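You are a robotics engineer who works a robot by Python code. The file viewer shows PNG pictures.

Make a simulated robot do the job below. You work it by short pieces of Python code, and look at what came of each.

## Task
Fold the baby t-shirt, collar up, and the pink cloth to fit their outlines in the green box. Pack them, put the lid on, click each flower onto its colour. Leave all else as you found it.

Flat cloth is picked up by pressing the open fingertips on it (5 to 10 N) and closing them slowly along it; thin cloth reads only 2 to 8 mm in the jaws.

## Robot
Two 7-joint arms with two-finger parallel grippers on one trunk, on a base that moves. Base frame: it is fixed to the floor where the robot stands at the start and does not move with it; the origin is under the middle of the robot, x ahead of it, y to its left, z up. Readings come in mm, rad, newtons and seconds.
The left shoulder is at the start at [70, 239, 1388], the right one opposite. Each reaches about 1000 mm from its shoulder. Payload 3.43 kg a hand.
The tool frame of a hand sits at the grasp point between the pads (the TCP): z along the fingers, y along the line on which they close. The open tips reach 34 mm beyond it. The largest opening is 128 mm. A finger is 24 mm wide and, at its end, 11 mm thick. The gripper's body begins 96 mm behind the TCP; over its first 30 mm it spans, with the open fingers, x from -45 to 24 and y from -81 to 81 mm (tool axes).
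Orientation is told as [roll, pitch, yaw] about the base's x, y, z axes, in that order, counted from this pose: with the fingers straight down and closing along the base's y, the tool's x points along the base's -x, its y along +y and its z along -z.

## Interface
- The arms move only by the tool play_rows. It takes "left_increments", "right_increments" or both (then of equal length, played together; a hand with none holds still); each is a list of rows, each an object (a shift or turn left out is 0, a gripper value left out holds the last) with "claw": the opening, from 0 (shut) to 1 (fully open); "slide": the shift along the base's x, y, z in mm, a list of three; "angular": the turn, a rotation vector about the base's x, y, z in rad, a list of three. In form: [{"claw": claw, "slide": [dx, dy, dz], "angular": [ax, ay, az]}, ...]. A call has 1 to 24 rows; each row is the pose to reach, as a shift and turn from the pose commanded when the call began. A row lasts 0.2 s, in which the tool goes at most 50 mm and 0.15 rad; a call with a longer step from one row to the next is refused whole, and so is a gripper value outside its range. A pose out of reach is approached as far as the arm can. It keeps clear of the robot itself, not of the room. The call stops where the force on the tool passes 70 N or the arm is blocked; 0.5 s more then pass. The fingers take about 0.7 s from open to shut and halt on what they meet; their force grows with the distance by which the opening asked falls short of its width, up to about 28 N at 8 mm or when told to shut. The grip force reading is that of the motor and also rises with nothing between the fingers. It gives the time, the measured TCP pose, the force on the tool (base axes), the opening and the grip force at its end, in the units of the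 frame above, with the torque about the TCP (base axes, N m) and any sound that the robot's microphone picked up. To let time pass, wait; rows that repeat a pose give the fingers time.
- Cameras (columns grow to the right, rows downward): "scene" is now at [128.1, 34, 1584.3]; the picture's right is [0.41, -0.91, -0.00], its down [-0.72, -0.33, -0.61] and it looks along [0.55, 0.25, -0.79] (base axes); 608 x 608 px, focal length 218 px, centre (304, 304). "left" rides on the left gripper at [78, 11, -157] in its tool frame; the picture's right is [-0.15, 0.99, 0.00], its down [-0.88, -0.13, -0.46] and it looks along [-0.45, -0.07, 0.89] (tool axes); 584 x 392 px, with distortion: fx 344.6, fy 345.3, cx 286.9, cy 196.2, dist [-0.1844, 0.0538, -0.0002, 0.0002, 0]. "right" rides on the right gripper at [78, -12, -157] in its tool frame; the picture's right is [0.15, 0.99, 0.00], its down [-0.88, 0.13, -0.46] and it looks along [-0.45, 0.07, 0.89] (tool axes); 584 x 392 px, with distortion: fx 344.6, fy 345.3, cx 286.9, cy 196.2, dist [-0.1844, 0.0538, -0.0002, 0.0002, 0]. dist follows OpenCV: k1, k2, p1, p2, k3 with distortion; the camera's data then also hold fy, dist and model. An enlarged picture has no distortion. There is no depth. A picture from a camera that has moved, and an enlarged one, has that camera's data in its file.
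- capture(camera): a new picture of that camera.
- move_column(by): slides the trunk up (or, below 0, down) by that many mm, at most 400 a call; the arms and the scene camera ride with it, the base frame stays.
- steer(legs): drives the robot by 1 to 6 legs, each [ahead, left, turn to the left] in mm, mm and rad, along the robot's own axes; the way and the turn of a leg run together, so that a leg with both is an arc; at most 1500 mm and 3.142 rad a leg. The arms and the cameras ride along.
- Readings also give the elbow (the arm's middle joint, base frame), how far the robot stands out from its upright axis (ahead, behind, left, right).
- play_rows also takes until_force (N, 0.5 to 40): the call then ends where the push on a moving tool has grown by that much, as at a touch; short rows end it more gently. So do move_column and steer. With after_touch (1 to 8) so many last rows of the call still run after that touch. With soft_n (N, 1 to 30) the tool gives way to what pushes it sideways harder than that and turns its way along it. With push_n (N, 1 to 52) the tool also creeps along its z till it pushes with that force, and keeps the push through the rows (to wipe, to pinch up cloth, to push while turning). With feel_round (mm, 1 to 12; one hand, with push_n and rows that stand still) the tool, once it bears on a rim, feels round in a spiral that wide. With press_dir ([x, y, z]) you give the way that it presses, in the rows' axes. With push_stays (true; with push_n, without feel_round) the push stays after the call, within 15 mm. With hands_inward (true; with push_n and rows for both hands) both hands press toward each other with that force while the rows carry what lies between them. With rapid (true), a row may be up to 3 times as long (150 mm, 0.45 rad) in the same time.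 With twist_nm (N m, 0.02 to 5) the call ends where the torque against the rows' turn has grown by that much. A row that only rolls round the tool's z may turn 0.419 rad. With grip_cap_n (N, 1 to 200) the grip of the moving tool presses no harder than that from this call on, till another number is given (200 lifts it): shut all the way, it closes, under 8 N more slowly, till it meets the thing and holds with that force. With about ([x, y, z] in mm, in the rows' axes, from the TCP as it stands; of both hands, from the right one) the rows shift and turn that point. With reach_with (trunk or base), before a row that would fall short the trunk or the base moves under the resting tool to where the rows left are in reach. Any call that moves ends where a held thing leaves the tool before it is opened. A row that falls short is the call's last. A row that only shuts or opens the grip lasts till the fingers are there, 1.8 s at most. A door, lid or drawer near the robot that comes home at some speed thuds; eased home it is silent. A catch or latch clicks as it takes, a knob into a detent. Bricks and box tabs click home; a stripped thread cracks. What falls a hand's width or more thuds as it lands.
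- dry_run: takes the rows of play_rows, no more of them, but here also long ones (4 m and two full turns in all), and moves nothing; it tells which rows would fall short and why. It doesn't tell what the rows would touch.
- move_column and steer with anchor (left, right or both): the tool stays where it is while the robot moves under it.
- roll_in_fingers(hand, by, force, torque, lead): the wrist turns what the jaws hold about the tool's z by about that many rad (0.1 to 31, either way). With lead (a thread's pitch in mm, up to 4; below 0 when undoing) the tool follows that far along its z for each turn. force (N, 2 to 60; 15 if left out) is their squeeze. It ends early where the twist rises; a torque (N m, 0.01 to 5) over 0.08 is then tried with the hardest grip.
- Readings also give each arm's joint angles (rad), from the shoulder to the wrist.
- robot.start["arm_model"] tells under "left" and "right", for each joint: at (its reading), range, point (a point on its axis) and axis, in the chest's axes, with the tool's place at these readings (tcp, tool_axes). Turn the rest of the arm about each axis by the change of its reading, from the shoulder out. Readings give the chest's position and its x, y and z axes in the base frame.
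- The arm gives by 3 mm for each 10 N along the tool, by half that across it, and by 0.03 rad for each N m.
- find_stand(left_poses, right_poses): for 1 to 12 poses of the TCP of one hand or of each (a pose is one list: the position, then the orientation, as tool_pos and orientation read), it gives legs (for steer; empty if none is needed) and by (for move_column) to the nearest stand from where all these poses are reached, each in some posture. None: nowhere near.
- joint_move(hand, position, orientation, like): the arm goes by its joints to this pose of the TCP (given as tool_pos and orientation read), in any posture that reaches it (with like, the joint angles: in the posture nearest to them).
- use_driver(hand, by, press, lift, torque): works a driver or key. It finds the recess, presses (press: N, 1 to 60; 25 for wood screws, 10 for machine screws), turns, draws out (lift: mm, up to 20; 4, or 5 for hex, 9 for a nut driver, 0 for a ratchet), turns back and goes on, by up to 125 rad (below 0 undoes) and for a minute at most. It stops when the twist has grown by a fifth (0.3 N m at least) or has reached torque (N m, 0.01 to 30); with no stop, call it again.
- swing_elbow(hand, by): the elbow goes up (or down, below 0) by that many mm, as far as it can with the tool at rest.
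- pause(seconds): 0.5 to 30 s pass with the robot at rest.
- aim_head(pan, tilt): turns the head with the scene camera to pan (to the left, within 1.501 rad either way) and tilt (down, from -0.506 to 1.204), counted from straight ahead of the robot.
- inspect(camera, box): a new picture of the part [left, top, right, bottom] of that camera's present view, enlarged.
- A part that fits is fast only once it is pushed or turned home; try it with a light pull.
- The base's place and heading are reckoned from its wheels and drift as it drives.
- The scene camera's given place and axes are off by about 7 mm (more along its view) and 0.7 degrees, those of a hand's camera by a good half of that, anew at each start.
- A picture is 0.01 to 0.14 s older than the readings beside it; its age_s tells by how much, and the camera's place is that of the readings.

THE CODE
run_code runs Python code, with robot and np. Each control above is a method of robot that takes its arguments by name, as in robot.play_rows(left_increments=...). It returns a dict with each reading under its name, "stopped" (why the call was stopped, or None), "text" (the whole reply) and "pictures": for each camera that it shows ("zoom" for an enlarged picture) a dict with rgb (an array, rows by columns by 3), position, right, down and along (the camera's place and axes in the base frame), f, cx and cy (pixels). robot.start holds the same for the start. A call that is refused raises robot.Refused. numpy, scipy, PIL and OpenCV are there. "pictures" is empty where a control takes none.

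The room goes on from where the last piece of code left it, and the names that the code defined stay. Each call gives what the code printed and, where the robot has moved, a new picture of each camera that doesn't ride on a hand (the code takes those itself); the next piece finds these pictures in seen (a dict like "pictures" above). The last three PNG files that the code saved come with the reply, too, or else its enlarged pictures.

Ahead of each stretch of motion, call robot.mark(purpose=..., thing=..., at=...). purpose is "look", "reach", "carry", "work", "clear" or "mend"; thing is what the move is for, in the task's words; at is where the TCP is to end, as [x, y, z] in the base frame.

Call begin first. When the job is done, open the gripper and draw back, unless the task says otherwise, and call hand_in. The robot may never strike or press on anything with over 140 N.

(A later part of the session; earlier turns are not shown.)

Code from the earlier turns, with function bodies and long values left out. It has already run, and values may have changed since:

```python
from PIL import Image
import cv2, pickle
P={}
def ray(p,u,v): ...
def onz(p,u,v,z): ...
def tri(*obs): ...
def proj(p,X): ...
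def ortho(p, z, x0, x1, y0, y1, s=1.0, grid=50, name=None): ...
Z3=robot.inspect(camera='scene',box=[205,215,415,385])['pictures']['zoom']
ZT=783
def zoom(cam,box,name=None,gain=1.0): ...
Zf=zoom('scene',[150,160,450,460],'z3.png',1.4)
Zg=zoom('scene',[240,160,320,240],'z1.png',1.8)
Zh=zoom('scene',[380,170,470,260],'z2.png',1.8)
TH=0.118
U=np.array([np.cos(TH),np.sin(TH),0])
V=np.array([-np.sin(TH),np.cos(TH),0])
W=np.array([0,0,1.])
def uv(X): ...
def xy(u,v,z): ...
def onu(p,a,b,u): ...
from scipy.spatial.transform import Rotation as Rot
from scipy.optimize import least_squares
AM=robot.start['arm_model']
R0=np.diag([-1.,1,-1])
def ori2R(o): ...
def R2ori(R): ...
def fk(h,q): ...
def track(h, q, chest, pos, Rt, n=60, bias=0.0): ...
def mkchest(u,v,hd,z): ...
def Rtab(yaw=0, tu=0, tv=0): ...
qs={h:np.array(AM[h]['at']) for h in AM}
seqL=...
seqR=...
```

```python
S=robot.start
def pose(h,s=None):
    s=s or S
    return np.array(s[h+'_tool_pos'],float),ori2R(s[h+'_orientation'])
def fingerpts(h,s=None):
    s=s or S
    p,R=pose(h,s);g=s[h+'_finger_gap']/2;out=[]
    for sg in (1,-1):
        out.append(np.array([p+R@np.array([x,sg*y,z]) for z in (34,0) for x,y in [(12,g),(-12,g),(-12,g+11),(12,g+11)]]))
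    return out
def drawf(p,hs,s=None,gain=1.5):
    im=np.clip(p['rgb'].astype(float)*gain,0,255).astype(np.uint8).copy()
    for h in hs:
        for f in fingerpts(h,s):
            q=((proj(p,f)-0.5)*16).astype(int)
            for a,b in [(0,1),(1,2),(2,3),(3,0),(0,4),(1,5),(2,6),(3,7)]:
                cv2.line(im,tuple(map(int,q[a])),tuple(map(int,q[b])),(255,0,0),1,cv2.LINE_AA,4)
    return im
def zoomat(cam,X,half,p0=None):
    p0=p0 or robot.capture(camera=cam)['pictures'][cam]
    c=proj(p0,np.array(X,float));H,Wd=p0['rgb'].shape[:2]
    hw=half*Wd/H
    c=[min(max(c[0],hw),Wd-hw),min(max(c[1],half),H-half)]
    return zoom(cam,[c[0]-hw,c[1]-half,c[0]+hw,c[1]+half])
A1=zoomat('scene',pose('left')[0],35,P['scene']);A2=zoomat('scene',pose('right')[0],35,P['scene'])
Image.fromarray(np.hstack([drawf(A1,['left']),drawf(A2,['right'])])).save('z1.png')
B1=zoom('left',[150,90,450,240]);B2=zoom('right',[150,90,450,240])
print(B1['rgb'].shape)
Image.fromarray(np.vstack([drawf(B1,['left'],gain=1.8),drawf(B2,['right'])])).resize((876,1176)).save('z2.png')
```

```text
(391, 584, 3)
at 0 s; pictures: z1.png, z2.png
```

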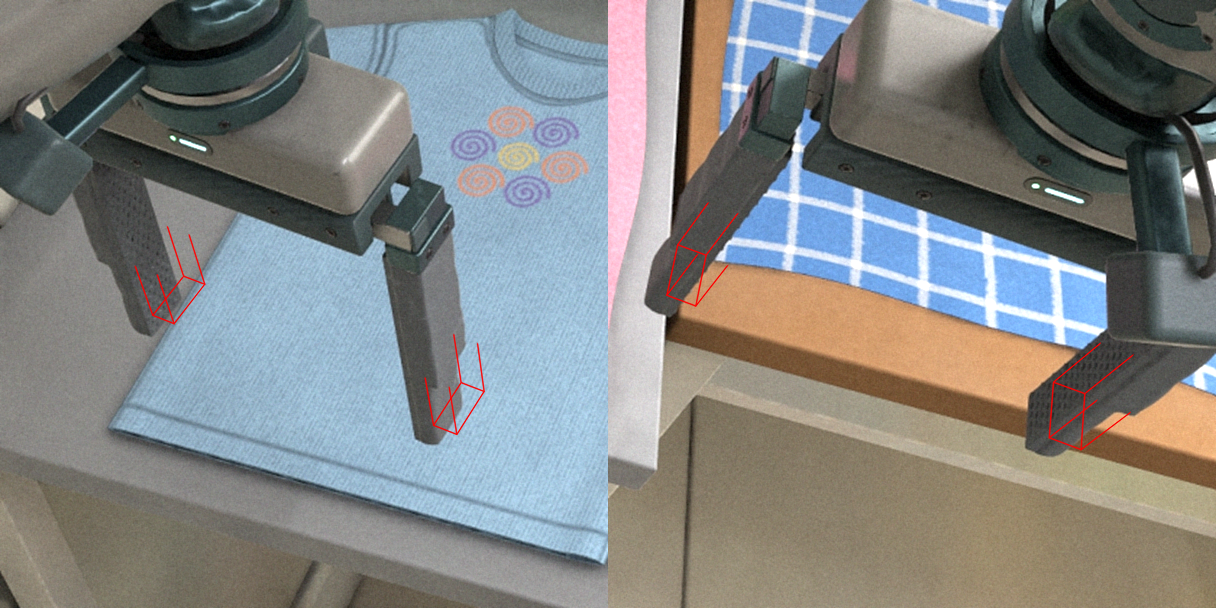

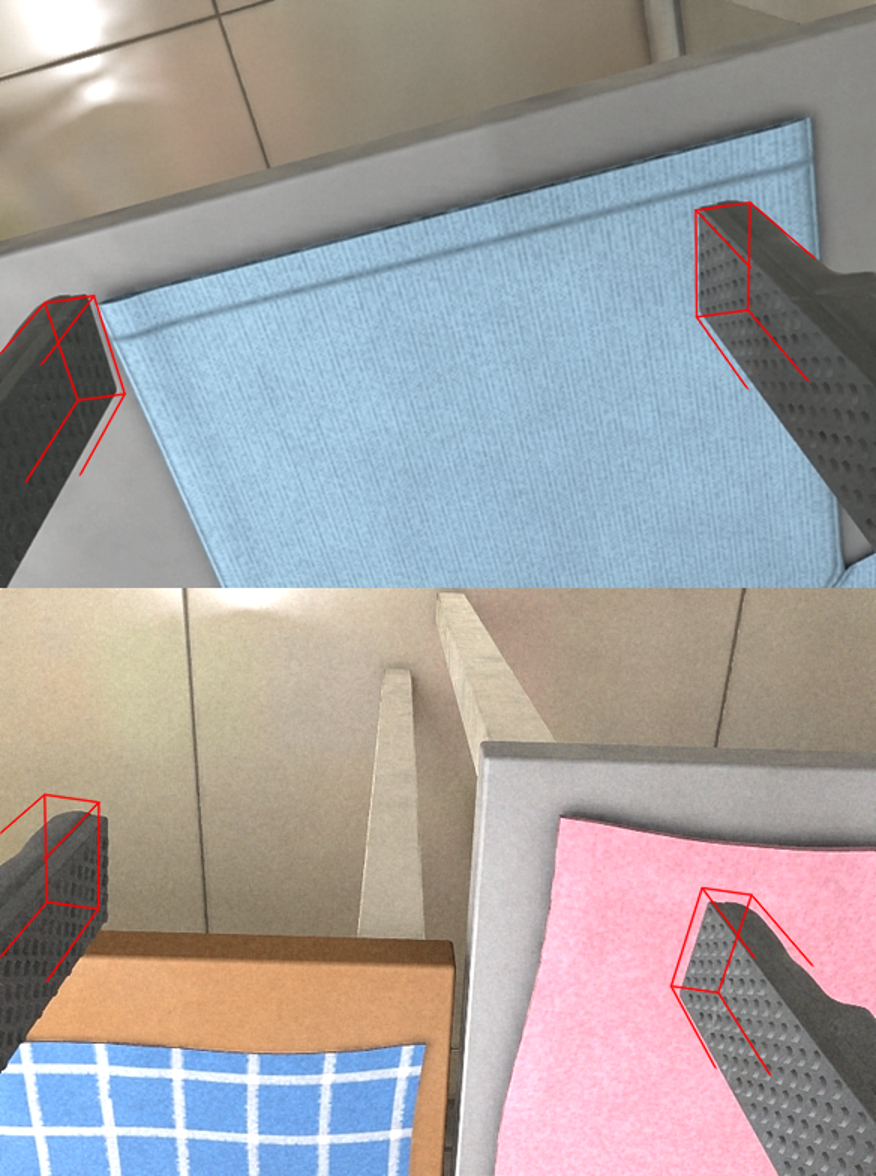

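```python
def sub(p,u0,v0,w,h,sc=1.0):
    q=dict(p);M=np.float32([[sc,0,-(u0)*sc+0.5*sc-0.5],[0,sc,-(v0)*sc+0.5*sc-0.5]])
    q['rgb']=cv2.warpAffine(p['rgb'],M,(int(w*sc),int(h*sc)),flags=cv2.INTER_CUBIC)
    q['cx']=(p['cx']-u0)*sc;q['cy']=(p['cy']-v0)*sc;q['f']=p['f']*sc
    if 'fy' in p:q['fy']=p['fy']*sc
    return q
OFF={c:np.zeros(6) for c in ['scene','left','right']}
def corr(p,cam,off=None):
    o=OFF[cam] if off is None else off
    raw=p.get('raw') or {k:np.array(p[k],float) for k in ['position','right','down','along']}
    Rc=np.stack([raw['right'],raw['down'],raw['along']],1)
    a,_,b=np.linalg.svd(Rc);Rc=a@b
    R2=Rc@Rot.from_rotvec(o[:3]).as_matrix()
    q=dict(p);q.update(position=raw['position']+Rc@o[3:],right=R2[:,0],down=R2[:,1],along=R2[:,2],raw=raw,cam=cam)
    return q
def cap(cam): return corr(robot.capture(camera=cam)['pictures'][cam],cam)
def zm(cam,X,fac=6,p0=None):
    p0=p0 or cap(cam)
    return corr(zoomat(cam,X,p0['rgb'].shape[0]/fac/2,p0),cam)
TILES=[]
def tiles(items,name='t.png',n=5,sz=120,sc=2.0,fac=6):
    global TILES
    TILES=[];ims=[];c0={}
    for cam,lab,X in items:
        if cam not in c0:c0[cam]=cap(cam)
        z=zm(cam,X,fac,c0[cam]);c=proj(z,np.array(X,float))
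        t=sub(z,c[0]-sz/2,c[1]-sz/2,sz,sz,sc);TILES.append((cam,lab,t))
        im=t['rgb'].astype(float);im=np.clip(im*min(3,235/max(1,np.percentile(im,99))),0,255).astype(np.uint8)
        m=int(sz*sc/2)
        for d in (-1,1):
            cv2.line(im,(m+d*8,m),(m+d*16,m),(255,0,0),1);cv2.line(im,(m,m+d*8),(m,m+d*16),(255,0,0),1)
        cv2.putText(im,f'{len(TILES)-1} {cam[0]} {lab}',(3,14),0,0.45,(255,255,0),1);im[-1]=0;im[:,-1]=0;ims.append(im)
    while len(ims)%n:ims.append(np.zeros_like(ims[0]))
    global TN,TS
    TN=n;TS=int(sz*sc)
    Image.fromarray(np.vstack([np.hstack(ims[i:i+n]) for i in range(0,len(ims),n)])).save(name)
OBS=[]   # (cam,pic,u,v,label or xyz,sigma in rad)
def strip(p): return {k:v for k,v in p.items() if k!='rgb'}
def pick(x,y,lab=None,sig=0.0008):
    i=int(y//TS)*TN+int(x//TS);cam,l,t=TILES[i]
    OBS.append((cam,strip(t),x%TS,y%TS,l if lab is None else lab,sig))
it=[]
def g(c,a,b,z): return onz(P[c],a/2,b/2,z)
sh=np.array([-0,0,0])
it+=[('left','pNL',g('left',153,389,ZT)),('right','pNL',g('right',1131,315,ZT)),('scene','pNL',onz(Z3,355,427,ZT))]
it+=[('right','pNR',g('right',692,280,ZT)),('scene','pNR',onz(Z3,533,476,ZT))]
it+=[('left','sNR',g('left',361,332,ZT)),('scene','sNR',onz(Z3,264,396,ZT)),('left','sNL',g('left',858,207,ZT)),('scene','sNL',onz(Z3,100,355,ZT))]
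it+=[('left','tNL',g('left',1073,110,ZT)),('scene','tNL',onz(Z3,21,347,ZT)),('right','tNR',g('right',636,237,ZT)),('scene','tNR',onz(Z3,552,493,ZT))]
it+=[('left','f1',g('left',447,133,0)),('right','f1',g('right',815,116,0)),('scene','f1',[491,182,0])]
it+=[('left','f2',g('left',136,243,0)),('right','f2',g('right',425,99,0)),('scene','f2',onz(Zf,500,545,0))]
tiles(it)
```

```text
at 0 s; pictures: t.png
```

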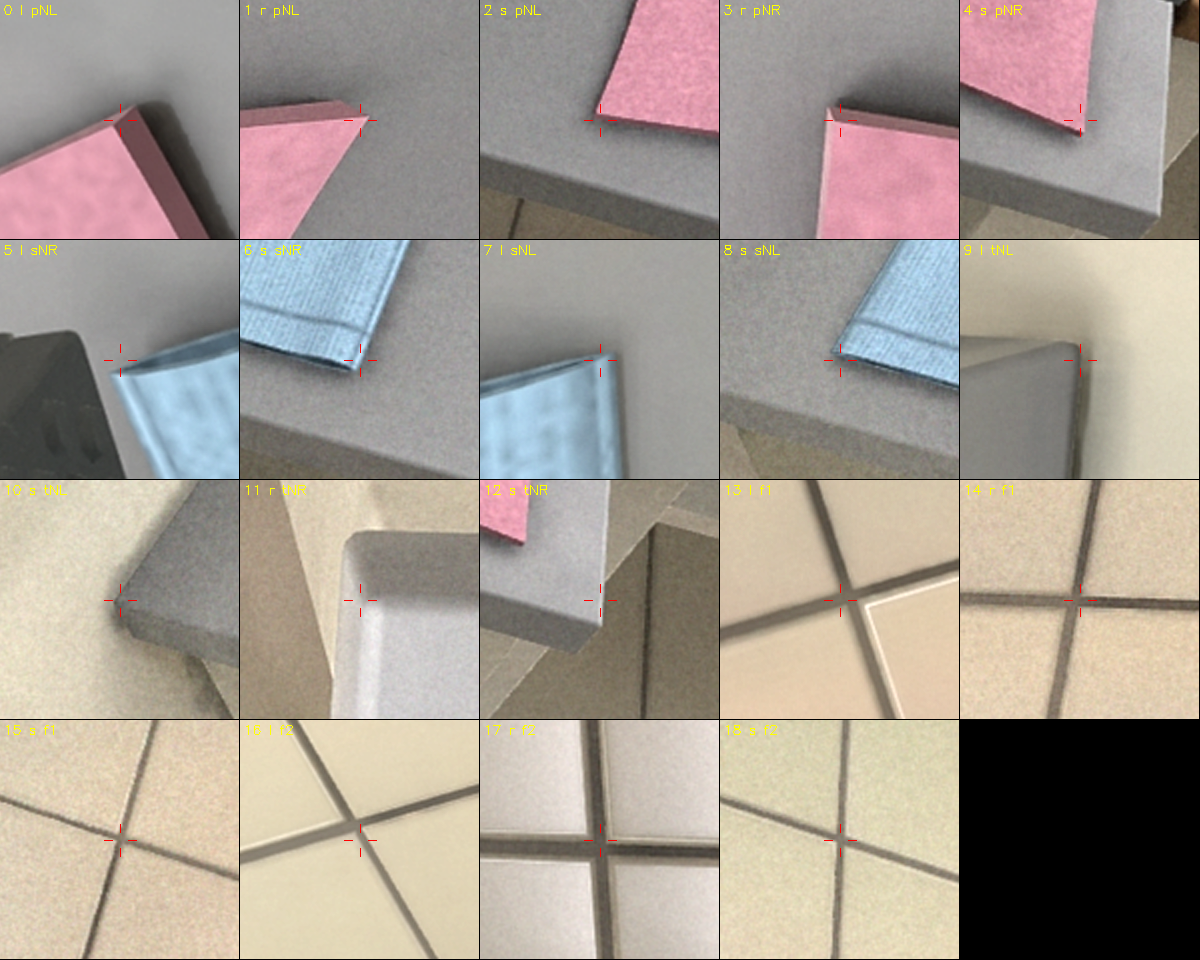

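```python
for x,y in [(113,124),(371,117),(595,114),(832,121),(1081,131),(110,373),(356,370),(616,353),(832,351),(852,598),(1078,601),(120,840),(355,826),(599,848),(841,840)]:
    pick(x,y)
pick(345,608,sig=0.002);pick(602,624,sig=0.002)
def fobs(cam,pic,u,v,h,x,sg,yo=0,s=None,sig=0.0012):
    s=s or S;p,R=pose(h,s)
    OBS.append((cam,strip(corr(pic,cam)),u,v,('tip',p,R,x,sg*(s[h+'_finger_gap']/2+yo)),sig))
fobs('scene',A1,151,333,'left',1,1);fobs('scene',A1,181,296,'left',-1,1);fobs('scene',A1,414,438,'left',1,-1)
fobs('scene',A2,672-608,315,'right',1,1);fobs('scene',A2,1027-608,447,'right',1,-1);fobs('scene',A2,1029-608,393,'right',-1,-1)
for u,v,x,sg in [(92,298,1,-1),(117,392,-1,-1),(697,211,1,1),(698,315,-1,1)]: fobs('left',B1,u/1.5,v/1.5,'left',x,sg)
for u,v,x,sg in [(107,817,1,-1),(107,919,-1,-1),(709,901,1,1),(679,993,-1,1)]: fobs('right',B2,u/1.5,(v-588)/1.5,'right',x,sg)
FIXZ={'f1':0,'f2':0}
SAMEZ=[['pNL','pNR'],['sNL','sNR']]
def ba(verbose=True):
    global PTS,TIP
    cams=['scene','left','right']
    labs=sorted({o[4] for o in OBS if isinstance(o[4],str)})
    x0=[OFF[c] for c in cams]+[np.array([11.,33.5])]
    for l in labs:
        ob=[(corr(o[1],o[0]),o[2],o[3]) for o in OBS if isinstance(o[4],str) and o[4]==l]
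        x0.append(tri(*ob)[0] if len(ob)>1 else onz(*ob[0],ZT))
    x0=np.concatenate(x0)
    def res(x):
        r=[];off={c:x[6*i:6*i+6] for i,c in enumerate(cams)};tw,tz=x[18:20]
        pts={l:x[20+3*i:23+3*i] for i,l in enumerate(labs)}
        for cam,p,u,v,l,sig in OBS:
            X=pts[l] if isinstance(l,str) else l[1]+l[2]@np.array([l[3]*tw,l[4],tz])
            q=corr(p,cam,off[cam]);d=np.linalg.norm(X-q['position'])
            r+=list((proj(q,X)-[u,v])/p['f']/np.hypot(sig,(0.5 if isinstance(l,str) else 0.4)/d))
        for c in cams:
            k=1 if c=='scene' else 0.55
            r+=list(off[c][:3]/(0.008*k))+list(off[c][3:]/(np.array([4,4,7])*k))
        r+=[(tw-11.5)/1,(tz-33.7)/0.7]
        for l,z in FIXZ.items():
            if l in pts:r.append((pts[l][2]-z)/0.7)
        for gp in SAMEZ:
            gp=[l for l in gp if l in pts]
            r+=[(pts[l][2]-pts[gp[0]][2])/0.7 for l in gp[1:]]
        return np.array(r)
    s=least_squares(res,x0,x_scale=np.r_[[.01,.01,.01,1,1,1]*3,np.ones(len(x0)-18)],loss='soft_l1')
    for i,c in enumerate(cams):OFF[c]=s.x[6*i:6*i+6].copy()
    PTS={l:s.x[20+3*i:23+3*i] for i,l in enumerate(labs)};TIP=s.x[18:20]
    if verbose:
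        for c in cams:print(c,np.degrees(OFF[c][:3]),OFF[c][3:])
        print('tip',TIP,'rms',np.sqrt(np.mean(s.fun**2)),'max',np.abs(s.fun).max(),np.abs(s.fun).argmax()//2)
        for l in labs:print(l,PTS[l],uv(PTS[l]))
ba()
```

```text
scene [0.44 0.44 0.01] [ 2.82  1.   -0.14]
left [-0.05  0.18 -0.14] [-0.14 -0.24  2.36]
right [ 0.46 -0.1  -0.09] [-1.22 -0.75 -0.57]
tip [11.47 33.6 ] rms 0.518555637902274 max 1.8405706434371873 23
f1 [508.13 174.16  -0.03] [525.1  113.13  -0.03]
f2 [ 578.82 -424.13    0.03] [ 524.87 -489.33    0.03]
pNL [556.98 115.19 783.97] [566.66  48.82 783.97]
pNR [ 581.97 -132.61  783.74] [ 562.31 -200.2   783.74]
sNL [511.5  517.49 783.03] [568.86 453.67 783.03]
sNR [543.57 251.29 783.07] [569.37 185.55 783.07]
tNR [ 568.47 -162.67  774.37] [ 545.37 -228.46  774.37]
at 0 s; pictures: none, as the robot has not moved
```

```python
ZT=780
def orth(ps,z,u0,u1,v0,v1,s=2.0,grid=50,name=None,gain=None,marks=()):
    # picture up = +u, picture left = +v
    if isinstance(ps,dict):ps=[ps]
    us=u1-(np.arange(int((u1-u0)*s))+.5)/s; vs=v1-(np.arange(int((v1-v0)*s))+.5)/s
    A,B=np.meshgrid(us,vs,indexing='ij')
    X=A[...,None]*U+B[...,None]*V+z*W
    im=np.zeros(A.shape+(3,),np.uint8);done=np.zeros(A.shape,bool)
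    for p in ps:
        q=proj(p,X).astype(np.float32);H,Wd=p['rgb'].shape[:2]
        ok=(q[...,0]>1)&(q[...,0]<Wd-1)&(q[...,1]>1)&(q[...,1]<H-1)&~done
        r=cv2.remap(p['rgb'],q[...,0]-0.5,q[...,1]-0.5,cv2.INTER_CUBIC);im[ok]=r[ok];done|=ok
    g_=gain or min(2.5,240/max(1,np.percentile(im,99.5)))
    im=np.clip(im*float(g_),0,255).astype(np.uint8)
    if grid:
        ov=im.copy()
        gu=range(int(np.ceil(u0/grid))*grid,int(u1)+1,grid);gv=range(int(np.ceil(v0/grid))*grid,int(v1)+1,grid)
        for x in gu: r_=int(round((u1-x)*s));cv2.line(ov,(0,r_),(im.shape[1],r_),(255,255,255),1)
        for y in gv: c_=int(round((v1-y)*s));cv2.line(ov,(c_,0),(c_,im.shape[0]),(255,255,255),1)
        im=cv2.addWeighted(im,0.75,ov,0.25,0)
        for x in gu: cv2.putText(im,str(x),(2,int(round((u1-x)*s))-2),0,0.4,(255,255,0),1)
        for y in gv: cv2.putText(im,str(y),(int(round((v1-y)*s))+2,12),0,0.4,(255,255,0),1)
    for a,b in marks: cv2.drawMarker(im,(int((v1-b)*s),int((u1-a)*s)),(255,0,0),cv2.MARKER_CROSS,10,1)
    if name: Image.fromarray(im).save(name)
    return im
def smap(z,u0,u1,v0,v1,s=2.0,name='m.png',cam='scene',grid=50,fac=None,**k):
    p0=cap(cam);H,Wd=p0['rgb'].shape[:2]
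    c=proj(p0,np.array([xy(a,b,z) for a in np.linspace(u0,u1,5) for b in np.linspace(v0,v1,5)]))
    c=c[c[:,0]>-5e3];lo=np.clip(c.min(0),0,[Wd,H]);hi=np.clip(c.max(0),0,[Wd,H])
    fac=fac or (5 if cam=='scene' else 2)
    hh=H/fac/2;hw=Wd/fac/2;ps=[]
    nx=max(1,int(np.ceil((hi[0]-lo[0])/(2*hw*0.9))));ny=max(1,int(np.ceil((hi[1]-lo[1])/(2*hh*0.9))))
    for i in range(nx):
        for j in range(ny):
            cx=np.clip(lo[0]+(i+.5)*(hi[0]-lo[0])/nx,hw,Wd-hw);cy=np.clip(lo[1]+(j+.5)*(hi[1]-lo[1])/ny,hh,H-hh)
            ps.append(corr(zoom(cam,[cx-hw,cy-hh,cx+hw,cy+hh]),cam))
    orth(ps+[p0],z,u0,u1,v0,v1,s,grid,name,**k)
    return ps+[p0]
M0=smap(783,520,1220,-260,620,s=1.5)
```

```text
at 0 s; pictures: m.png
```

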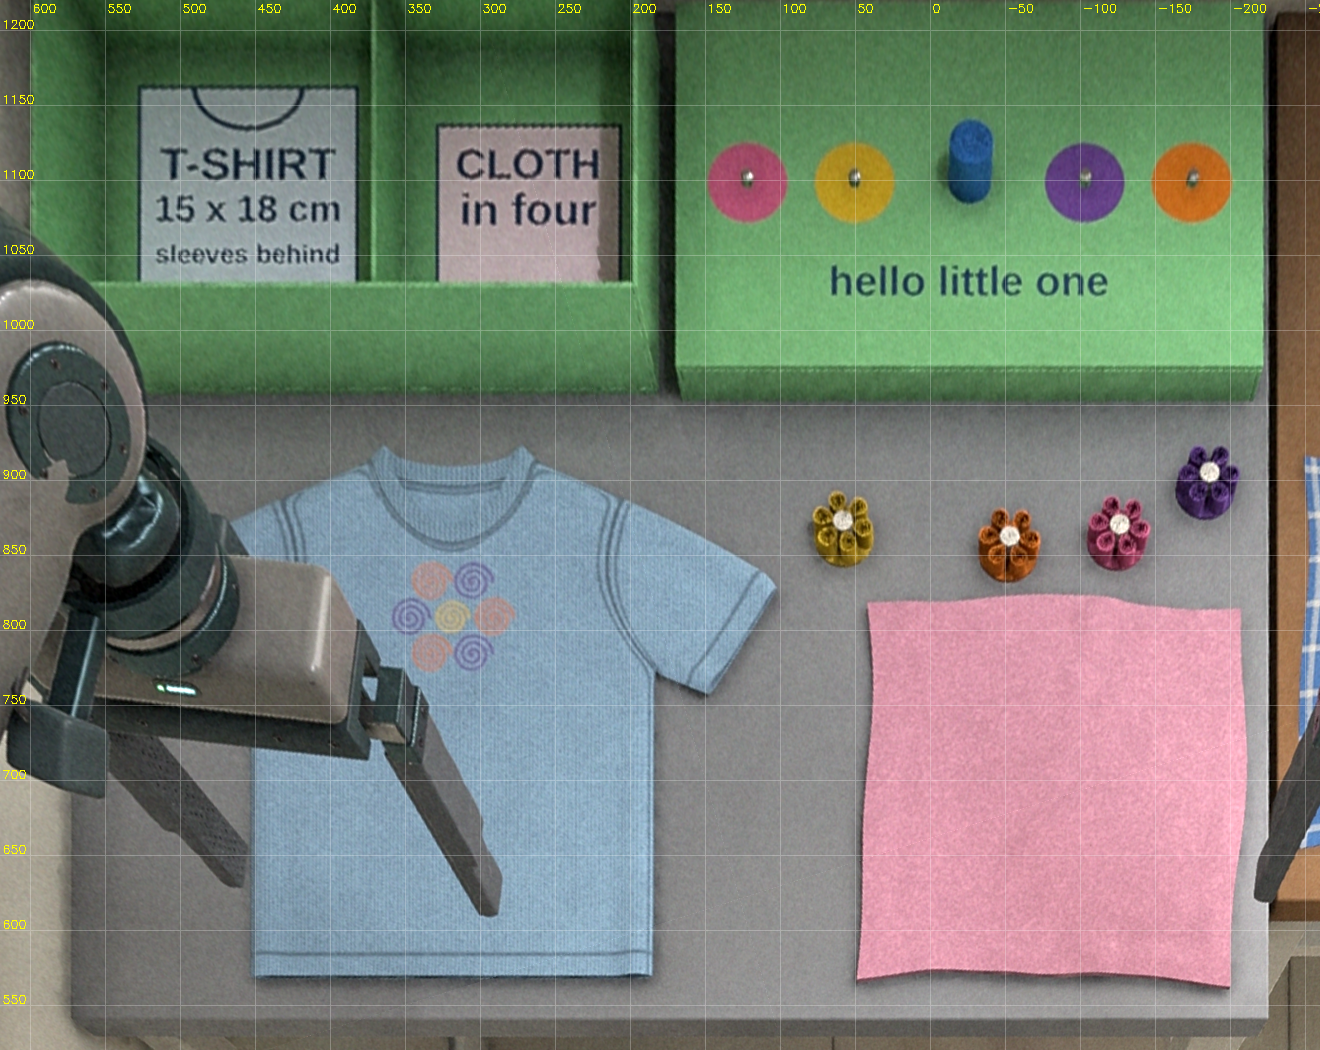

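```python
def segd(a,b,c,d):
    t=np.linspace(0,1,12)[:,None];A=a+(b-a)*t;B=c+(d-c)*t
    return np.linalg.norm(A[:,None]-B[None],axis=2).min()
def lim(h,q):
    rg=np.array(AM[h]['range']);m=np.minimum(q-rg[:,0],rg[:,1]-q);return int(m.argmin())+1,round(float(m.min()),2)
def evalseq(st,seq,q0=None):
    ch=mkchest(*st);print('stand',st)
    q={h:(q0 or qs)[h].copy() for h in qs}
    for nm,L,R_ in seq:
        out=[];pp={}
        for h,s in (('left',L),('right',R_)):
            if s is None: continue
            q[h],e1,e2,pts=track(h,q[h],ch,xy(*s[:3]),Rtab(*s[3:]));pp[h]=np.vstack([pts[[1,3,5]],xy(*s[:3])])
            out.append(f'{h[0]} e{e1:.0f}/{e2:.2f} lim{lim(h,q[h])} elb{uv(pts[3]).round()}')
        d=min(segd(pp['left'][i],pp['left'][i+1],pp['right'][j],pp['right'][j+1]) for i in range(3) for j in range(3)) if len(pp)==2 else 0
        print('  ',nm.ljust(8),' | '.join(out),'d',round(d))
seq=[('pink',(585,-76,815,0,0,0),(800,-82,815,0,0,0)),('up',(585,-120,930,0,0,0),(800,-120,930,0,0,0)),('end',(585,30,822,0,0,-0.5),(800,30,822,0,0,-0.5)),
('pink2',(690,10,815,-1.57,0,0),(690,-85,815,1.57,0,0)),
('sh1',(590,244,815,0,0,0),(890,244,815,0,0,0)),('up',(590,280,950,0,0,0),(890,280,950,0,0,0)),('end',(590,150,822,0,0,0.5),(890,150,822,0,0,0.5)),
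('sh2',(590,290,815,0,0,0),(890,290,815,0,0,0)),('up',(590,170,950,0,0,0),(890,170,950,0,0,0)),('end',(590,280,822,0,0,-0.45),(890,280,822,0,0,-0.45))]
for st in [(230,-40,0.45,1340),(250,-10,0.4,1340),(250,-30,0.6,1340)]:
    evalseq(st,seq)
print('leg foot',uv(onz(corr(P['right'],'right'),612/2,125/2,0)),uv(onz(corr(Zf,'scene'),412,503,0)))
```

```text
stand (230, -40, 0.45, 1340)
   pink     l e0/0.00 lim(6, 0.07) elb[383. 179. 960.] | r e0/0.00 lim(6, 0.44) elb[ 683. -399. 1073.] d 204
   up       l e0/0.00 lim(6, 0.0) elb[ 496.  183. 1045.] | r e0/0.00 lim(6, 0.27) elb[ 700. -441. 1127.] d 205
   end      l e0/0.00 lim(6, 0.63) elb[354. 388. 992.] | r e0/0.00 lim(6, 0.0) elb[ 723. -184. 1069.] d 209
   pink2    l e0/0.00 lim(2, 0.34) elb[ 530.  303. 1104.] | r e0/0.00 lim(7, 0.02) elb[ 718. -413. 1128.] d 95
   sh1      l e0/0.00 lim(6, 0.4) elb[ 351.  483. 1060.] | r e0/0.00 lim(2, 0.39) elb[ 712.  -33. 1129.] d 255
   up       l e0/0.00 lim(6, 0.2) elb[ 366.  525. 1121.] | r e0/0.00 lim(6, 0.38) elb[ 737.  -22. 1186.] d 268
   end      l e0/0.00 lim(6, 0.0) elb[ 478.  354. 1065.] | r e0/0.00 lim(5, 0.77) elb[ 712. -250. 1053.] d 255
   sh2      l e0/0.00 lim(6, 0.57) elb[ 356.  526. 1114.] | r e7/0.01 lim(4, 0.0) elb[ 656.   78. 1193.] d 221
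   up       l e0/0.00 lim(6, 0.24) elb[ 449.  473. 1136.] | r e1034/1.51 lim(1, 0.0) elb[ 348.  -46. 1727.] d 168
   end      l e0/0.00 lim(4, 0.74) elb[ 302.  544. 1107.] | r e1264/2.21 lim(1, 0.0) elb[ 349.  -52. 1730.] d 240
stand (250, -10, 0.4, 1340)
   pink     l e0/0.00 lim(6, 0.06) elb[401. 191. 955.] | r e0/0.00 lim(6, 0.44) elb[ 680. -397. 1073.] d 203
   up       l e0/0.00 lim(6, 0.0) elb[ 525.  190. 1045.] | r e0/0.00 lim(6, 0.28) elb[ 695. -439. 1129.] d 205
   end      l e0/0.00 lim(4, 0.57) elb[390. 416. 991.] | r e0/0.00 lim(6, 0.0) elb[ 737. -187. 1070.] d 211
   pink2    l e0/0.00 lim(2, 0.34) elb[ 569.  320. 1109.] | r e0/0.00 lim(7, 0.04) elb[ 723. -410. 1138.] d 95
   sh1      l e0/0.00 lim(6, 0.41) elb[ 389.  516. 1064.] | r e0/0.00 lim(2, 0.44) elb[ 735.  -49. 1116.] d 267
   up       l e0/0.00 lim(6, 0.22) elb[ 405.  557. 1128.] | r e0/0.00 lim(6, 0.35) elb[ 760.  -32. 1175.] d 277
   end      l e0/0.00 lim(6, 0.0) elb[ 524.  366. 1070.] | r e0/0.00 lim(5, 0.78) elb[ 721. -255. 1055.] d 260
   sh2      l e0/0.00 lim(4, 0.52) elb[ 400.  559. 1126.] | r e0/0.00 lim(2, 0.27) elb[ 711.   17. 1139.] d 255
   up       l e0/0.00 lim(6, 0.28) elb[ 500.  494. 1147.] | r e0/0.00 lim(6, 0.26) elb[ 781. -147. 1144.] d 284
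   end      l e0/0.00 lim(4, 0.62) elb[ 336.  587. 1125.] | r e50/0.32 lim(2, 0.0) elb[ 654.  114. 1202.] d 260
stand (250, -30, 0.6, 1340)
   pink     l e0/0.00 lim(6, 0.08) elb[371. 171. 963.] | r e0/0.00 lim(4, 0.52) elb[ 728. -408. 1107.] d 212
   up       l e0/0.00 lim(6, 0.0) elb[ 480.  178. 1045.] | r e0/0.00 lim(4, 0.29) elb[ 741. -453. 1181.] d 204
   end      l e0/0.00 lim(2, 0.57) elb[341. 374. 986.] | r e0/0.00 lim(6, 0.0) elb[ 774. -191. 1071.] d 215
   pink2    l e0/0.00 lim(2, 0.19) elb[ 516.  295. 1105.] | r e0/0.00 lim(7, 0.17) elb[ 767. -398. 1154.] d 95
   sh1      l e0/0.00 lim(6, 0.37) elb[ 340.  471. 1051.] | r e0/0.00 lim(6, 0.53) elb[ 776.  -70. 1102.] d 283
   up       l e0/0.00 lim(6, 0.16) elb[ 358.  514. 1111.] | r e0/0.00 lim(6, 0.31) elb[ 801.  -45. 1160.] d 290
   end      l e0/0.00 lim(6, 0.0) elb[ 463.  348. 1063.] | r e0/0.00 lim(5, 0.78) elb[ 760. -273. 1066.] d 277
   sh2      l e0/0.00 lim(6, 0.53) elb[ 343.  516. 1102.] | r e0/0.00 lim(2, 0.55) elb[ 759.  -16. 1114.] d 277
   up       l e0/0.00 lim(6, 0.22) elb[ 435.  465. 1127.] | r e0/0.00 lim(6, 0.25) elb[ 817. -157. 1139.] d 293
   end      l e0/0.00 lim(6, 0.76) elb[ 290.  530. 1089.] | r e142/0.50 lim(2, 0.0) elb[ 628.  176. 1222.] d 197
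leg foot [ 556.76 -201.75    0.  ] [ 562.79 -203.93    0.  ]
at 0 s; pictures: none, as the robot has not moved
```

```python
def show(r,hs=('left','right')):
    global S
    if 'left_tool_pos' in r or 'right_tool_pos' in r:
        S={**S,**{k:v for k,v in r.items() if k not in('pictures',)}}
    print('t',S['time'],'stopped:',r.get('stopped'),'| base',S['robot x, y, heading'],'chest z',S['chest position'][2])
    for h in hs:
        p,R=pose(h);Rt=Rot.from_euler('z',-TH).as_matrix()@R
        print(' ',h,uv(p).round(1),'z-axis',Rt[:,2].round(2),'x-axis',Rt[:,0].round(2),'F',uv(S[h+'_ft_force']).round(1),'gap',S[h+'_finger_gap'],'gf',S[h+'_gripper_force'],'elb',uv(S[h+'_elbow']).round(),'q',np.array(S[h+'_joint angles']))
    known=('time','left_','right_','trunk','robot x','stands','chest','head')
    for l in r['text'].split('\n'):
        if l and not l.startswith(known):print('  >',l)
def legto(u,v,hd):
    x,y,th=S['robot x, y, heading'];d=xy(u,v,0)[:2]-[x,y];dt=TH+hd-th
    c,s=np.cos(th),np.sin(th);d=np.array([c*d[0]+s*d[1],-s*d[0]+c*d[1]])
    if abs(dt)>1e-3:
        M=np.array([[np.sin(dt),-(1-np.cos(dt))],[1-np.cos(dt),np.sin(dt)]])/dt;d=np.linalg.solve(M,d)
    return [float(d[0]),float(d[1]),float(dt)]
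leg=legto(230,-55,0.13);print(leg)
robot.mark(purpose='reach',thing='pink cloth',at=xy(800,-82,815).tolist())
r=robot.steer(legs=[leg]);show(r);print(r['text'])
M1=smap(783,520,1220,-260,620,s=1.5)
```

```text
[231.38945244117028, -58.150370867766746, 0.244]
t 2.7 stopped: None | base [234.6, -27.9, 0.243] chest z 1387.9
  left [683.  374.3 965. ] z-axis [-0. -0. -1.] x-axis [-0.99 -0.12  0.  ] F [-0.4  0.4  0.1] gap 128.1 gf 0.1 elb [ 380.  500. 1111.] q [ 0.39  0.79 -0.41  1.97  0.92 -1.9   0.6 ]
  right [ 821.  -175.2  945.1] z-axis [-0. -0. -1.] x-axis [-0.99 -0.12  0.  ] F [0.4 0.3 0.2] gap 128.1 gf 0.1 elb [ 638. -460. 1145.] q [ 0.82  0.58 -1.03  1.77 -2.16  1.74 -2.18]
time: 2.7
left_tool_pos: [634.2, 452.1, 965.0]
left_orientation: [0.0, 0.004, 0.239]
left_ft_force: [-0.4, 0.4, 0.1]
left_torque: [-0.06, -0.06, -0.01]
left_finger_gap: 128.1
left_gripper_force: 0.1
left_joint angles: [0.387, 0.789, -0.412, 1.965, 0.923, -1.904, 0.599]
left_elbow: [319.0, 541.0, 1111.0]
right_tool_pos: [835.9, -77.3, 945.1]
right_orientation: [-0.002, 0.002, 0.239]
right_ft_force: [0.4, 0.3, 0.2]
right_torque: [-0.03, 0.07, 0.01]
right_finger_gap: 128.1
right_gripper_force: 0.1
right_joint angles: [0.82, 0.576, -1.031, 1.766, -2.164, 1.738, -2.176]
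right_elbow: [688.0, -382.0, 1145.0]
trunk travel left (down, up): [-868.0, 72.0]
robot x, y, heading: [234.6, -27.9, 0.243]
stands out: [630.0, 300.0, 620.0, 530.0]
chest position: [240.4, -27.4, 1387.9]
chest axes: [[0.9715, 0.237, -0.0031], [-0.237, 0.9715, -0.0006], [0.0029, 0.0013, 1.0]]
head pan, tilt: [0.428, 0.915]
at 3 s; pictures: scene, m.png
```

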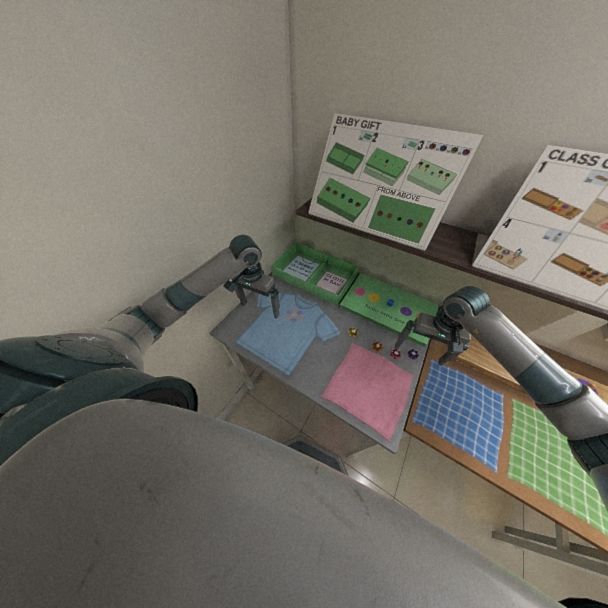

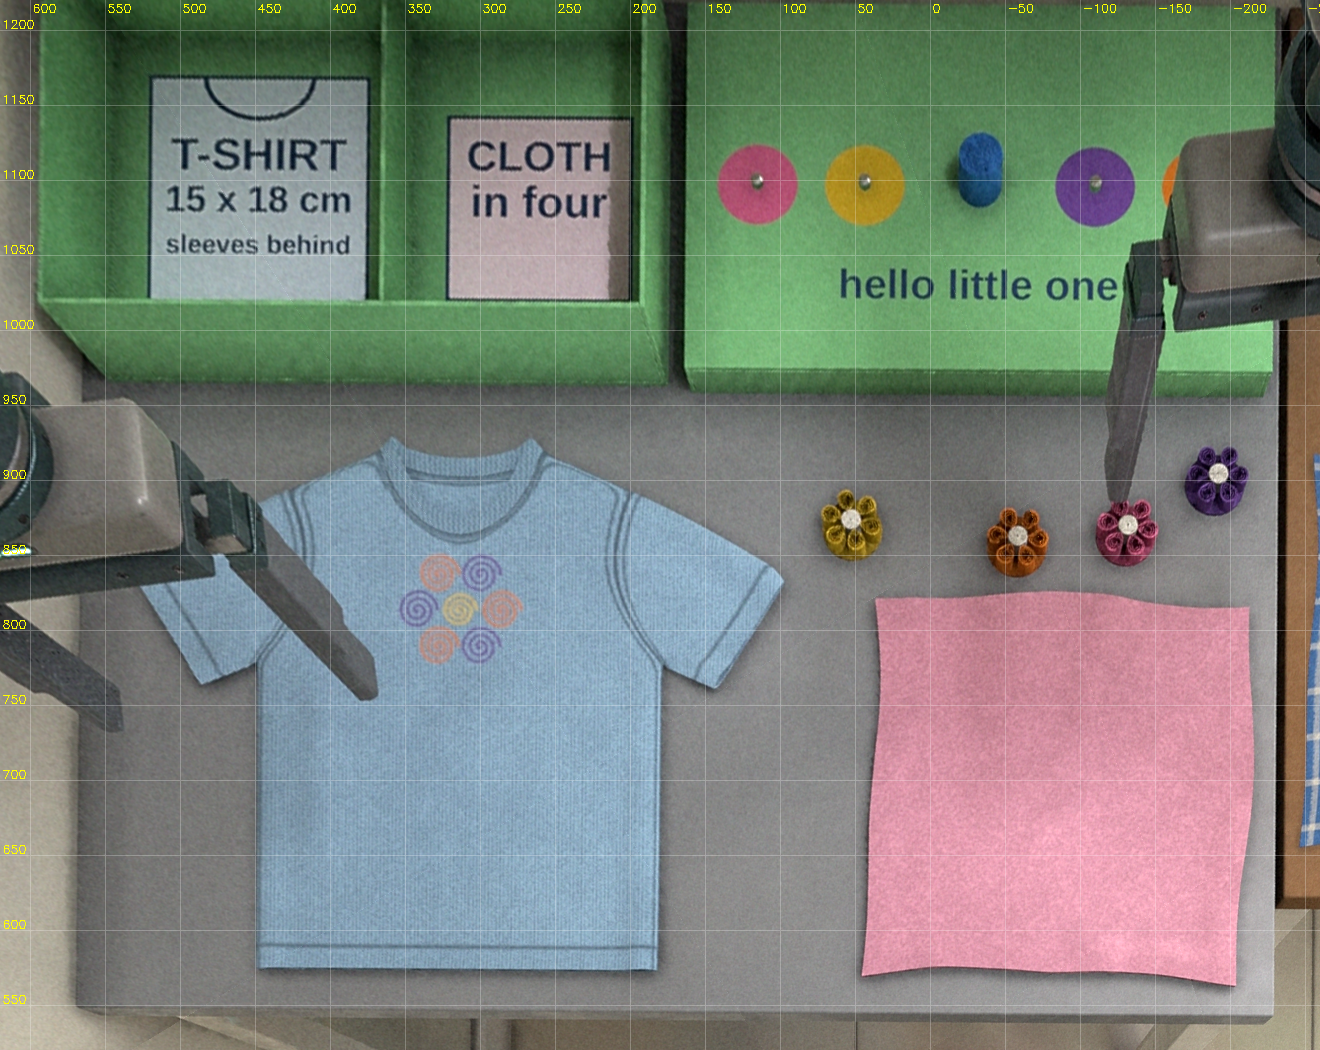

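```python
from scipy.interpolate import PchipInterpolator
CLAW={'left':1.0,'right':1.0}
def plan(W_,v=42,w=0.125,n=None,ease=True,hold=0):
    # W_: {hand:[(pos_uvz,R or None,gap or None),...]} with equal counts; returns absolute samples
    seqs={}
    for h,ws in W_.items():
        p,R=pose(h);ps=[p];Rs=[R];gs=[CLAW[h]*128]
        for a,Rr,g_ in ws:
            ps.append(ps[-1] if a is None else xy(*a));Rs.append(Rs[-1] if Rr is None else Rr);gs.append(gs[-1] if g_ is None else g_)
        rv=np.array([Rot.from_matrix(x@R.T).as_rotvec() for x in Rs])
        seqs[h]=np.c_[np.array(ps)-p,rv,gs]
    c=np.max([np.maximum(np.maximum(np.linalg.norm(np.diff(s[:,:3],axis=0),axis=1)/v,np.linalg.norm(np.diff(s[:,3:6],axis=0),axis=1)/w),np.minimum(np.abs(np.diff(s[:,6]))/40,2)) for s in seqs.values()],0)
    T=np.r_[0,np.cumsum(np.maximum(c,0.3))]
    N=n or int(np.ceil(T[-1]))+(1 if ease else 0)
    while True:
        wt=np.ones(N)
        if ease and N>2: wt[0]=0.6;wt[-1]=0.5
        t=np.cumsum(wt)/wt.sum()*T[-1];t[-1]=T[-1]
        out={h:PchipInterpolator(T,s)(t) for h,s in seqs.items()}
        ok=True
        for o in out.values():
            o0=np.vstack([np.zeros(7),o]);Rr=Rot.from_rotvec(o0[:,3:6])
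            if np.linalg.norm(np.diff(o0[:,:3],axis=0),axis=1).max()>49 or (Rr[1:]*Rr[:-1].inv()).magnitude().max()>0.147: ok=False
        if ok:break
        N+=1
    rows={}
    for h,o in out.items():
        rs=[{'slide':x[:3].round(2).tolist(),'angular':x[3:6].round(4).tolist(),'claw':float(np.clip(x[6]/128,0,1))} for x in o]
        rows[h+'_increments']=rs+[rs[-1]]*hold
    return rows
def go(W_,dry=True,quiet=False,v=42,w=0.125,n=None,ease=True,hold=0,**k):
    rows=plan(W_,v,w,n,ease,hold);N=len(next(iter(rows.values())))
    assert N<=24,f'{N} rows'
    if dry:
        d=robot.dry_run(**rows)['text']
        if 'every row is in reach' not in d or 'short' in d: raise RuntimeError('DRY: '+d)
    r=robot.play_rows(**rows,**k)
    for h in W_:CLAW[h]=rows[h+'_increments'][-1]['claw']
    if not quiet: print(N,'rows')
    show(r,tuple(W_) if not quiet else ())
    return r
def chk(W_,**k):
    rows=plan(W_,**k);print(len(next(iter(rows.values()))),'rows',robot.dry_run(**rows)['text'])
def mark(purpose,thing,a): robot.mark(purpose=purpose,thing=thing,at=xy(*a).round(1).tolist())
def handviews(name='h.png',hs=('left','right'),sc=1.25):
    ps=[cap(h) for h in hs]
    Image.fromarray(np.hstack([cv2.resize(p['rgb'],None,fx=sc,fy=sc,interpolation=cv2.INTER_CUBIC) for p in ps])).save(name);return ps
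Rp=Rtab(-0.037)
W1={'left':[((600,20,900),Rp,60),((590,-81,845),Rp,50)],'right':[((808,-100,890),Rp,60),((806,-89,845),Rp,50)]}
chk(W1)
mark('reach','pink cloth',(590,-81,845))
r=go(W1)
H=handviews()
a=smap(783,540,860,-240,80,s=2,cam='left',name=None);b=smap(783,540,860,-240,80,s=2,cam='right',name=None)
Image.fromarray(np.hstack([orth(a,783,540,860,-240,80),orth(b,783,540,860,-240,80)])).save('m.png')
```

```text
13 rows every row is in reach
13 rows
t 6.7 stopped: None | base [234.5, -27.9, 0.243] chest z 1388.1
  left [589.  -81.5 845.7] z-axis [ 0.  0. -1.] x-axis [-1.    0.03 -0.  ] F [-0.3  0.5 -0.4] gap 51.1 gf 0.1 elb [ 538.  252. 1057.] q [ 0.68  0.15 -1.51  1.86  0.69 -1.72  1.46]
  right [805.2 -89.6 846. ] z-axis [ 0.  0. -1.] x-axis [-1.    0.04 -0.  ] F [ 0.1 -0.2  0.7] gap 51.1 gf 0.1 elb [ 628. -381. 1094.] q [ 0.73  0.38 -1.11  1.56 -2.34  1.61 -2.  ]
  > left joints allow a turn about the tool's z of: [5.236, -2.269]
  > right joints allow a turn about the tool's z of: [5.411, -1.222]
at 7 s; pictures: scene, h.png, m.png
```

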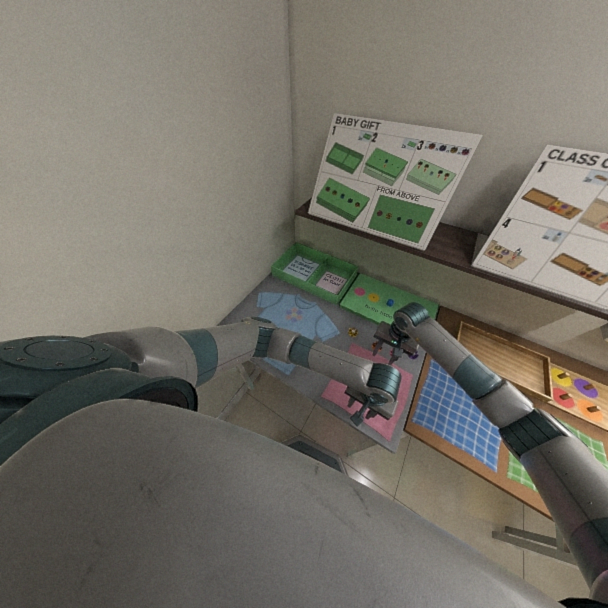

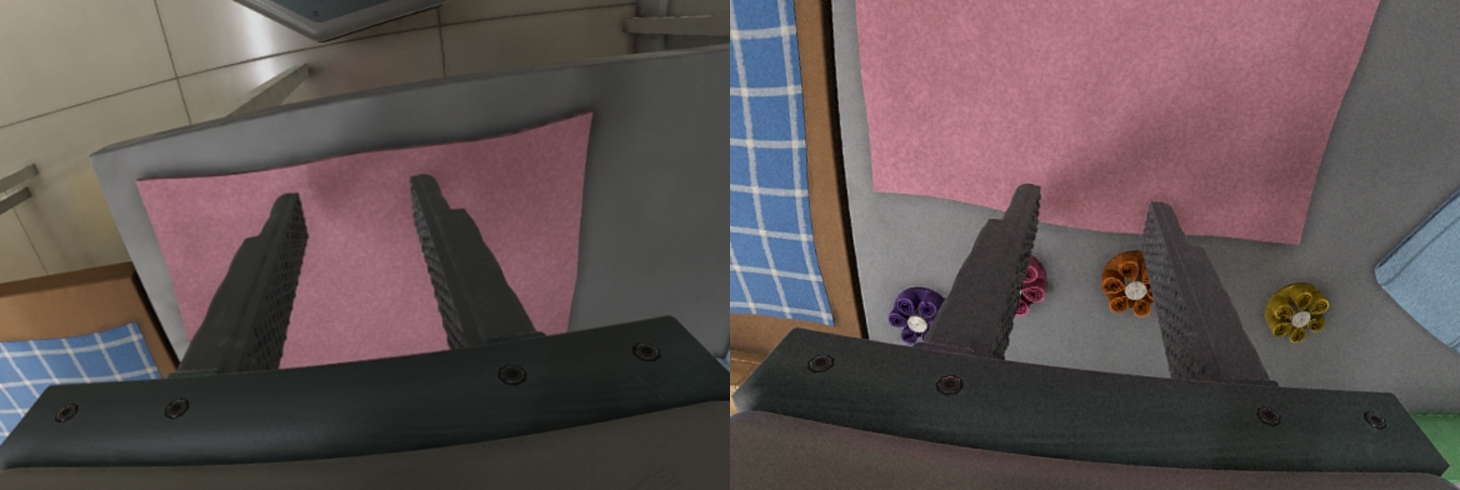

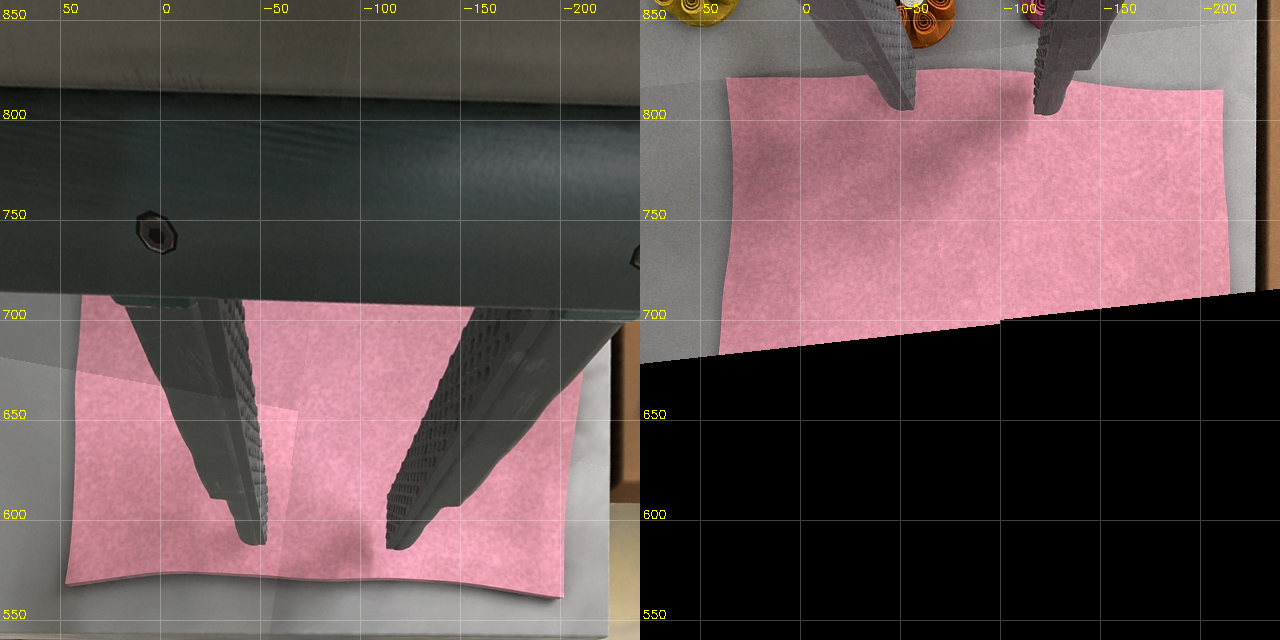

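```python
mark('reach','pink cloth',(590,-79,816))
r=go({'left':[((590,-79.5,822),Rp,None),((590,-79.5,812),Rp,None)],'right':[((806,-88,822),Rp,None),((806,-88,812),Rp,None)]},v=10,until_force=4)
def pinch(hs,force=7,n=8,pre=2,post=2,**k):
    rows={}
    for h in hs:
        c=CLAW[h]
        rows[h+'_increments']=[{'claw':c}]*pre+[{'claw':float(c*(1-(i+1)/n))} for i in range(n)]+[{'claw':0.0}]*post
        CLAW[h]=0.0
    r=robot.play_rows(**rows,push_n=force,**k);show(r,hs);return r
mark('work','pink cloth',(590,-79,815))
r=pinch(('left','right'))
H=handviews()
```

```text
5 rows
t 8.8 stopped: stopped in row 5 (right hand): the force on the tool changed by as much as was asked; the commanded pose now lies on the row's line, as far along as the tool got | base [234.5, -27.9, 0.243] chest z 1388.0
  left [590.5 -79.2 818. ] z-axis [ 0.  0. -1.] x-axis [-1.    0.03  0.  ] F [0.  0.1 1.4] gap 47.9 gf 0.1 elb [ 530.  253. 1050.] q [ 0.66  0.15 -1.52  1.8   0.66 -1.67  1.42]
  right [806.2 -87.8 818.5] z-axis [ 0.  0. -1.] x-axis [-1.    0.04 -0.  ] F [ 0.2 -0.8  1.9] gap 50.0 gf 0.0 elb [ 623. -374. 1088.] q [ 0.72  0.36 -1.14  1.49 -2.35  1.54 -2.03]
  > left joints allow a turn about the tool's z of: [5.061, -2.269]
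  > right joints allow a turn about the tool's z of: [5.411, -1.222]
  > stopped in row 5 (right hand): the force on the tool changed by as much as was asked; the commanded pose now lies on the row's line, as far along as the tool got
t 16.5 stopped: None | base [234.5, -27.9, 0.243] chest z 1388.1
  left [591.  -80.  817.1] z-axis [ 0. -0. -1.] x-axis [-1.    0.04 -0.  ] F [-0.2  1.2  7.3] gap 8.0 gf 8.0 elb [ 530.  253. 1050.] q [ 0.66  0.15 -1.52  1.8   0.66 -1.66  1.41]
  right [806.3 -87.7 818.1] z-axis [-0.  0. -1.] x-axis [-1.    0.04  0.  ] F [-0.7  0.2  6. ] gap 7.3 gf 5.5 elb [ 624. -373. 1089.] q [ 0.72  0.36 -1.15  1.48 -2.35  1.54 -2.03]
  > left joints allow a turn about the tool's z of: [5.061, -2.269]
  > right joints allow a turn about the tool's z of: [5.411, -1.222]
at 17 s; pictures: scene, h.png
```

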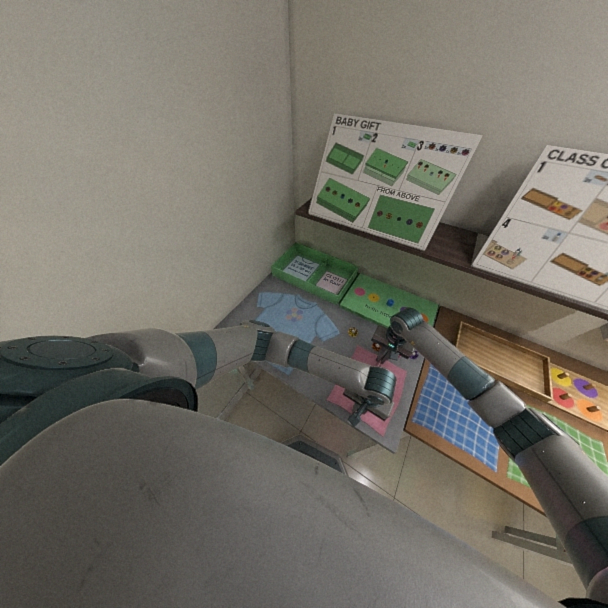

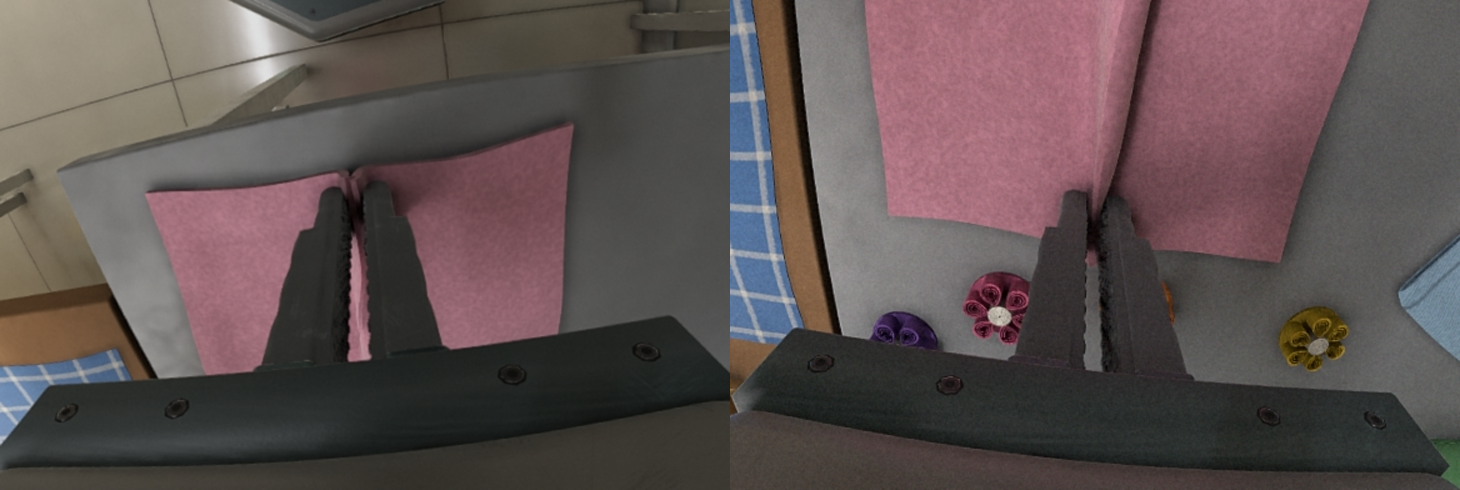

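```python
def hmaps(z,u0,u1,v0,v1,cams=('left','right'),s=2,name='m.png'):
    ims=[];out=[]
    for c in cams:
        a=smap(z,u0,u1,v0,v1,s=s,cam=c,name=None);ims.append(orth(a,z,u0,u1,v0,v1,s=s));out.append(a)
    Image.fromarray(np.hstack(ims)).save(name);return out
hmaps(783,540,860,-240,80)
print(robot.capture(camera='left')['text'])
mark('work','pink cloth',(591,-105,930))
r=go({'left':[((590,-82,860),Rp,None),((590,-105,930),Rp,None)],'right':[((807,-88,860),Rp,None),((807,-111,930),Rp,None)]},v=22)
H=handviews()
z=zm('scene',xy(690,-100,850),4);Image.fromarray(np.clip(z['rgb']*1.4,0,255).astype(np.uint8)).save('z.png')
```

```text
taken
7 rows
t 18.4 stopped: None | base [234.5, -27.9, 0.243] chest z 1387.9
  left [ 589.8 -104.9  928.3] z-axis [-0.  0. -1.] x-axis [-1.    0.03  0.  ] F [ 1.1  0.4 -0.5] gap 8.0 gf 8.3 elb [ 598.  229. 1112.] q [ 0.87  0.07 -1.55  1.97  0.9  -1.79  1.65]
  right [ 806.7 -111.3  927.5] z-axis [-0. -0. -1.] x-axis [-1.    0.04  0.  ] F [-1.5  0.1 -0.2] gap 6.6 gf 3.4 elb [ 647. -407. 1124.] q [ 0.81  0.45 -1.07  1.73 -2.24  1.76 -1.94]
  > left joints allow a turn about the tool's z of: [5.061, -1.571]
  > right joints allow a turn about the tool's z of: [5.236, -1.222]
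at 19 s; pictures: scene, m.png, h.png, z.png
```

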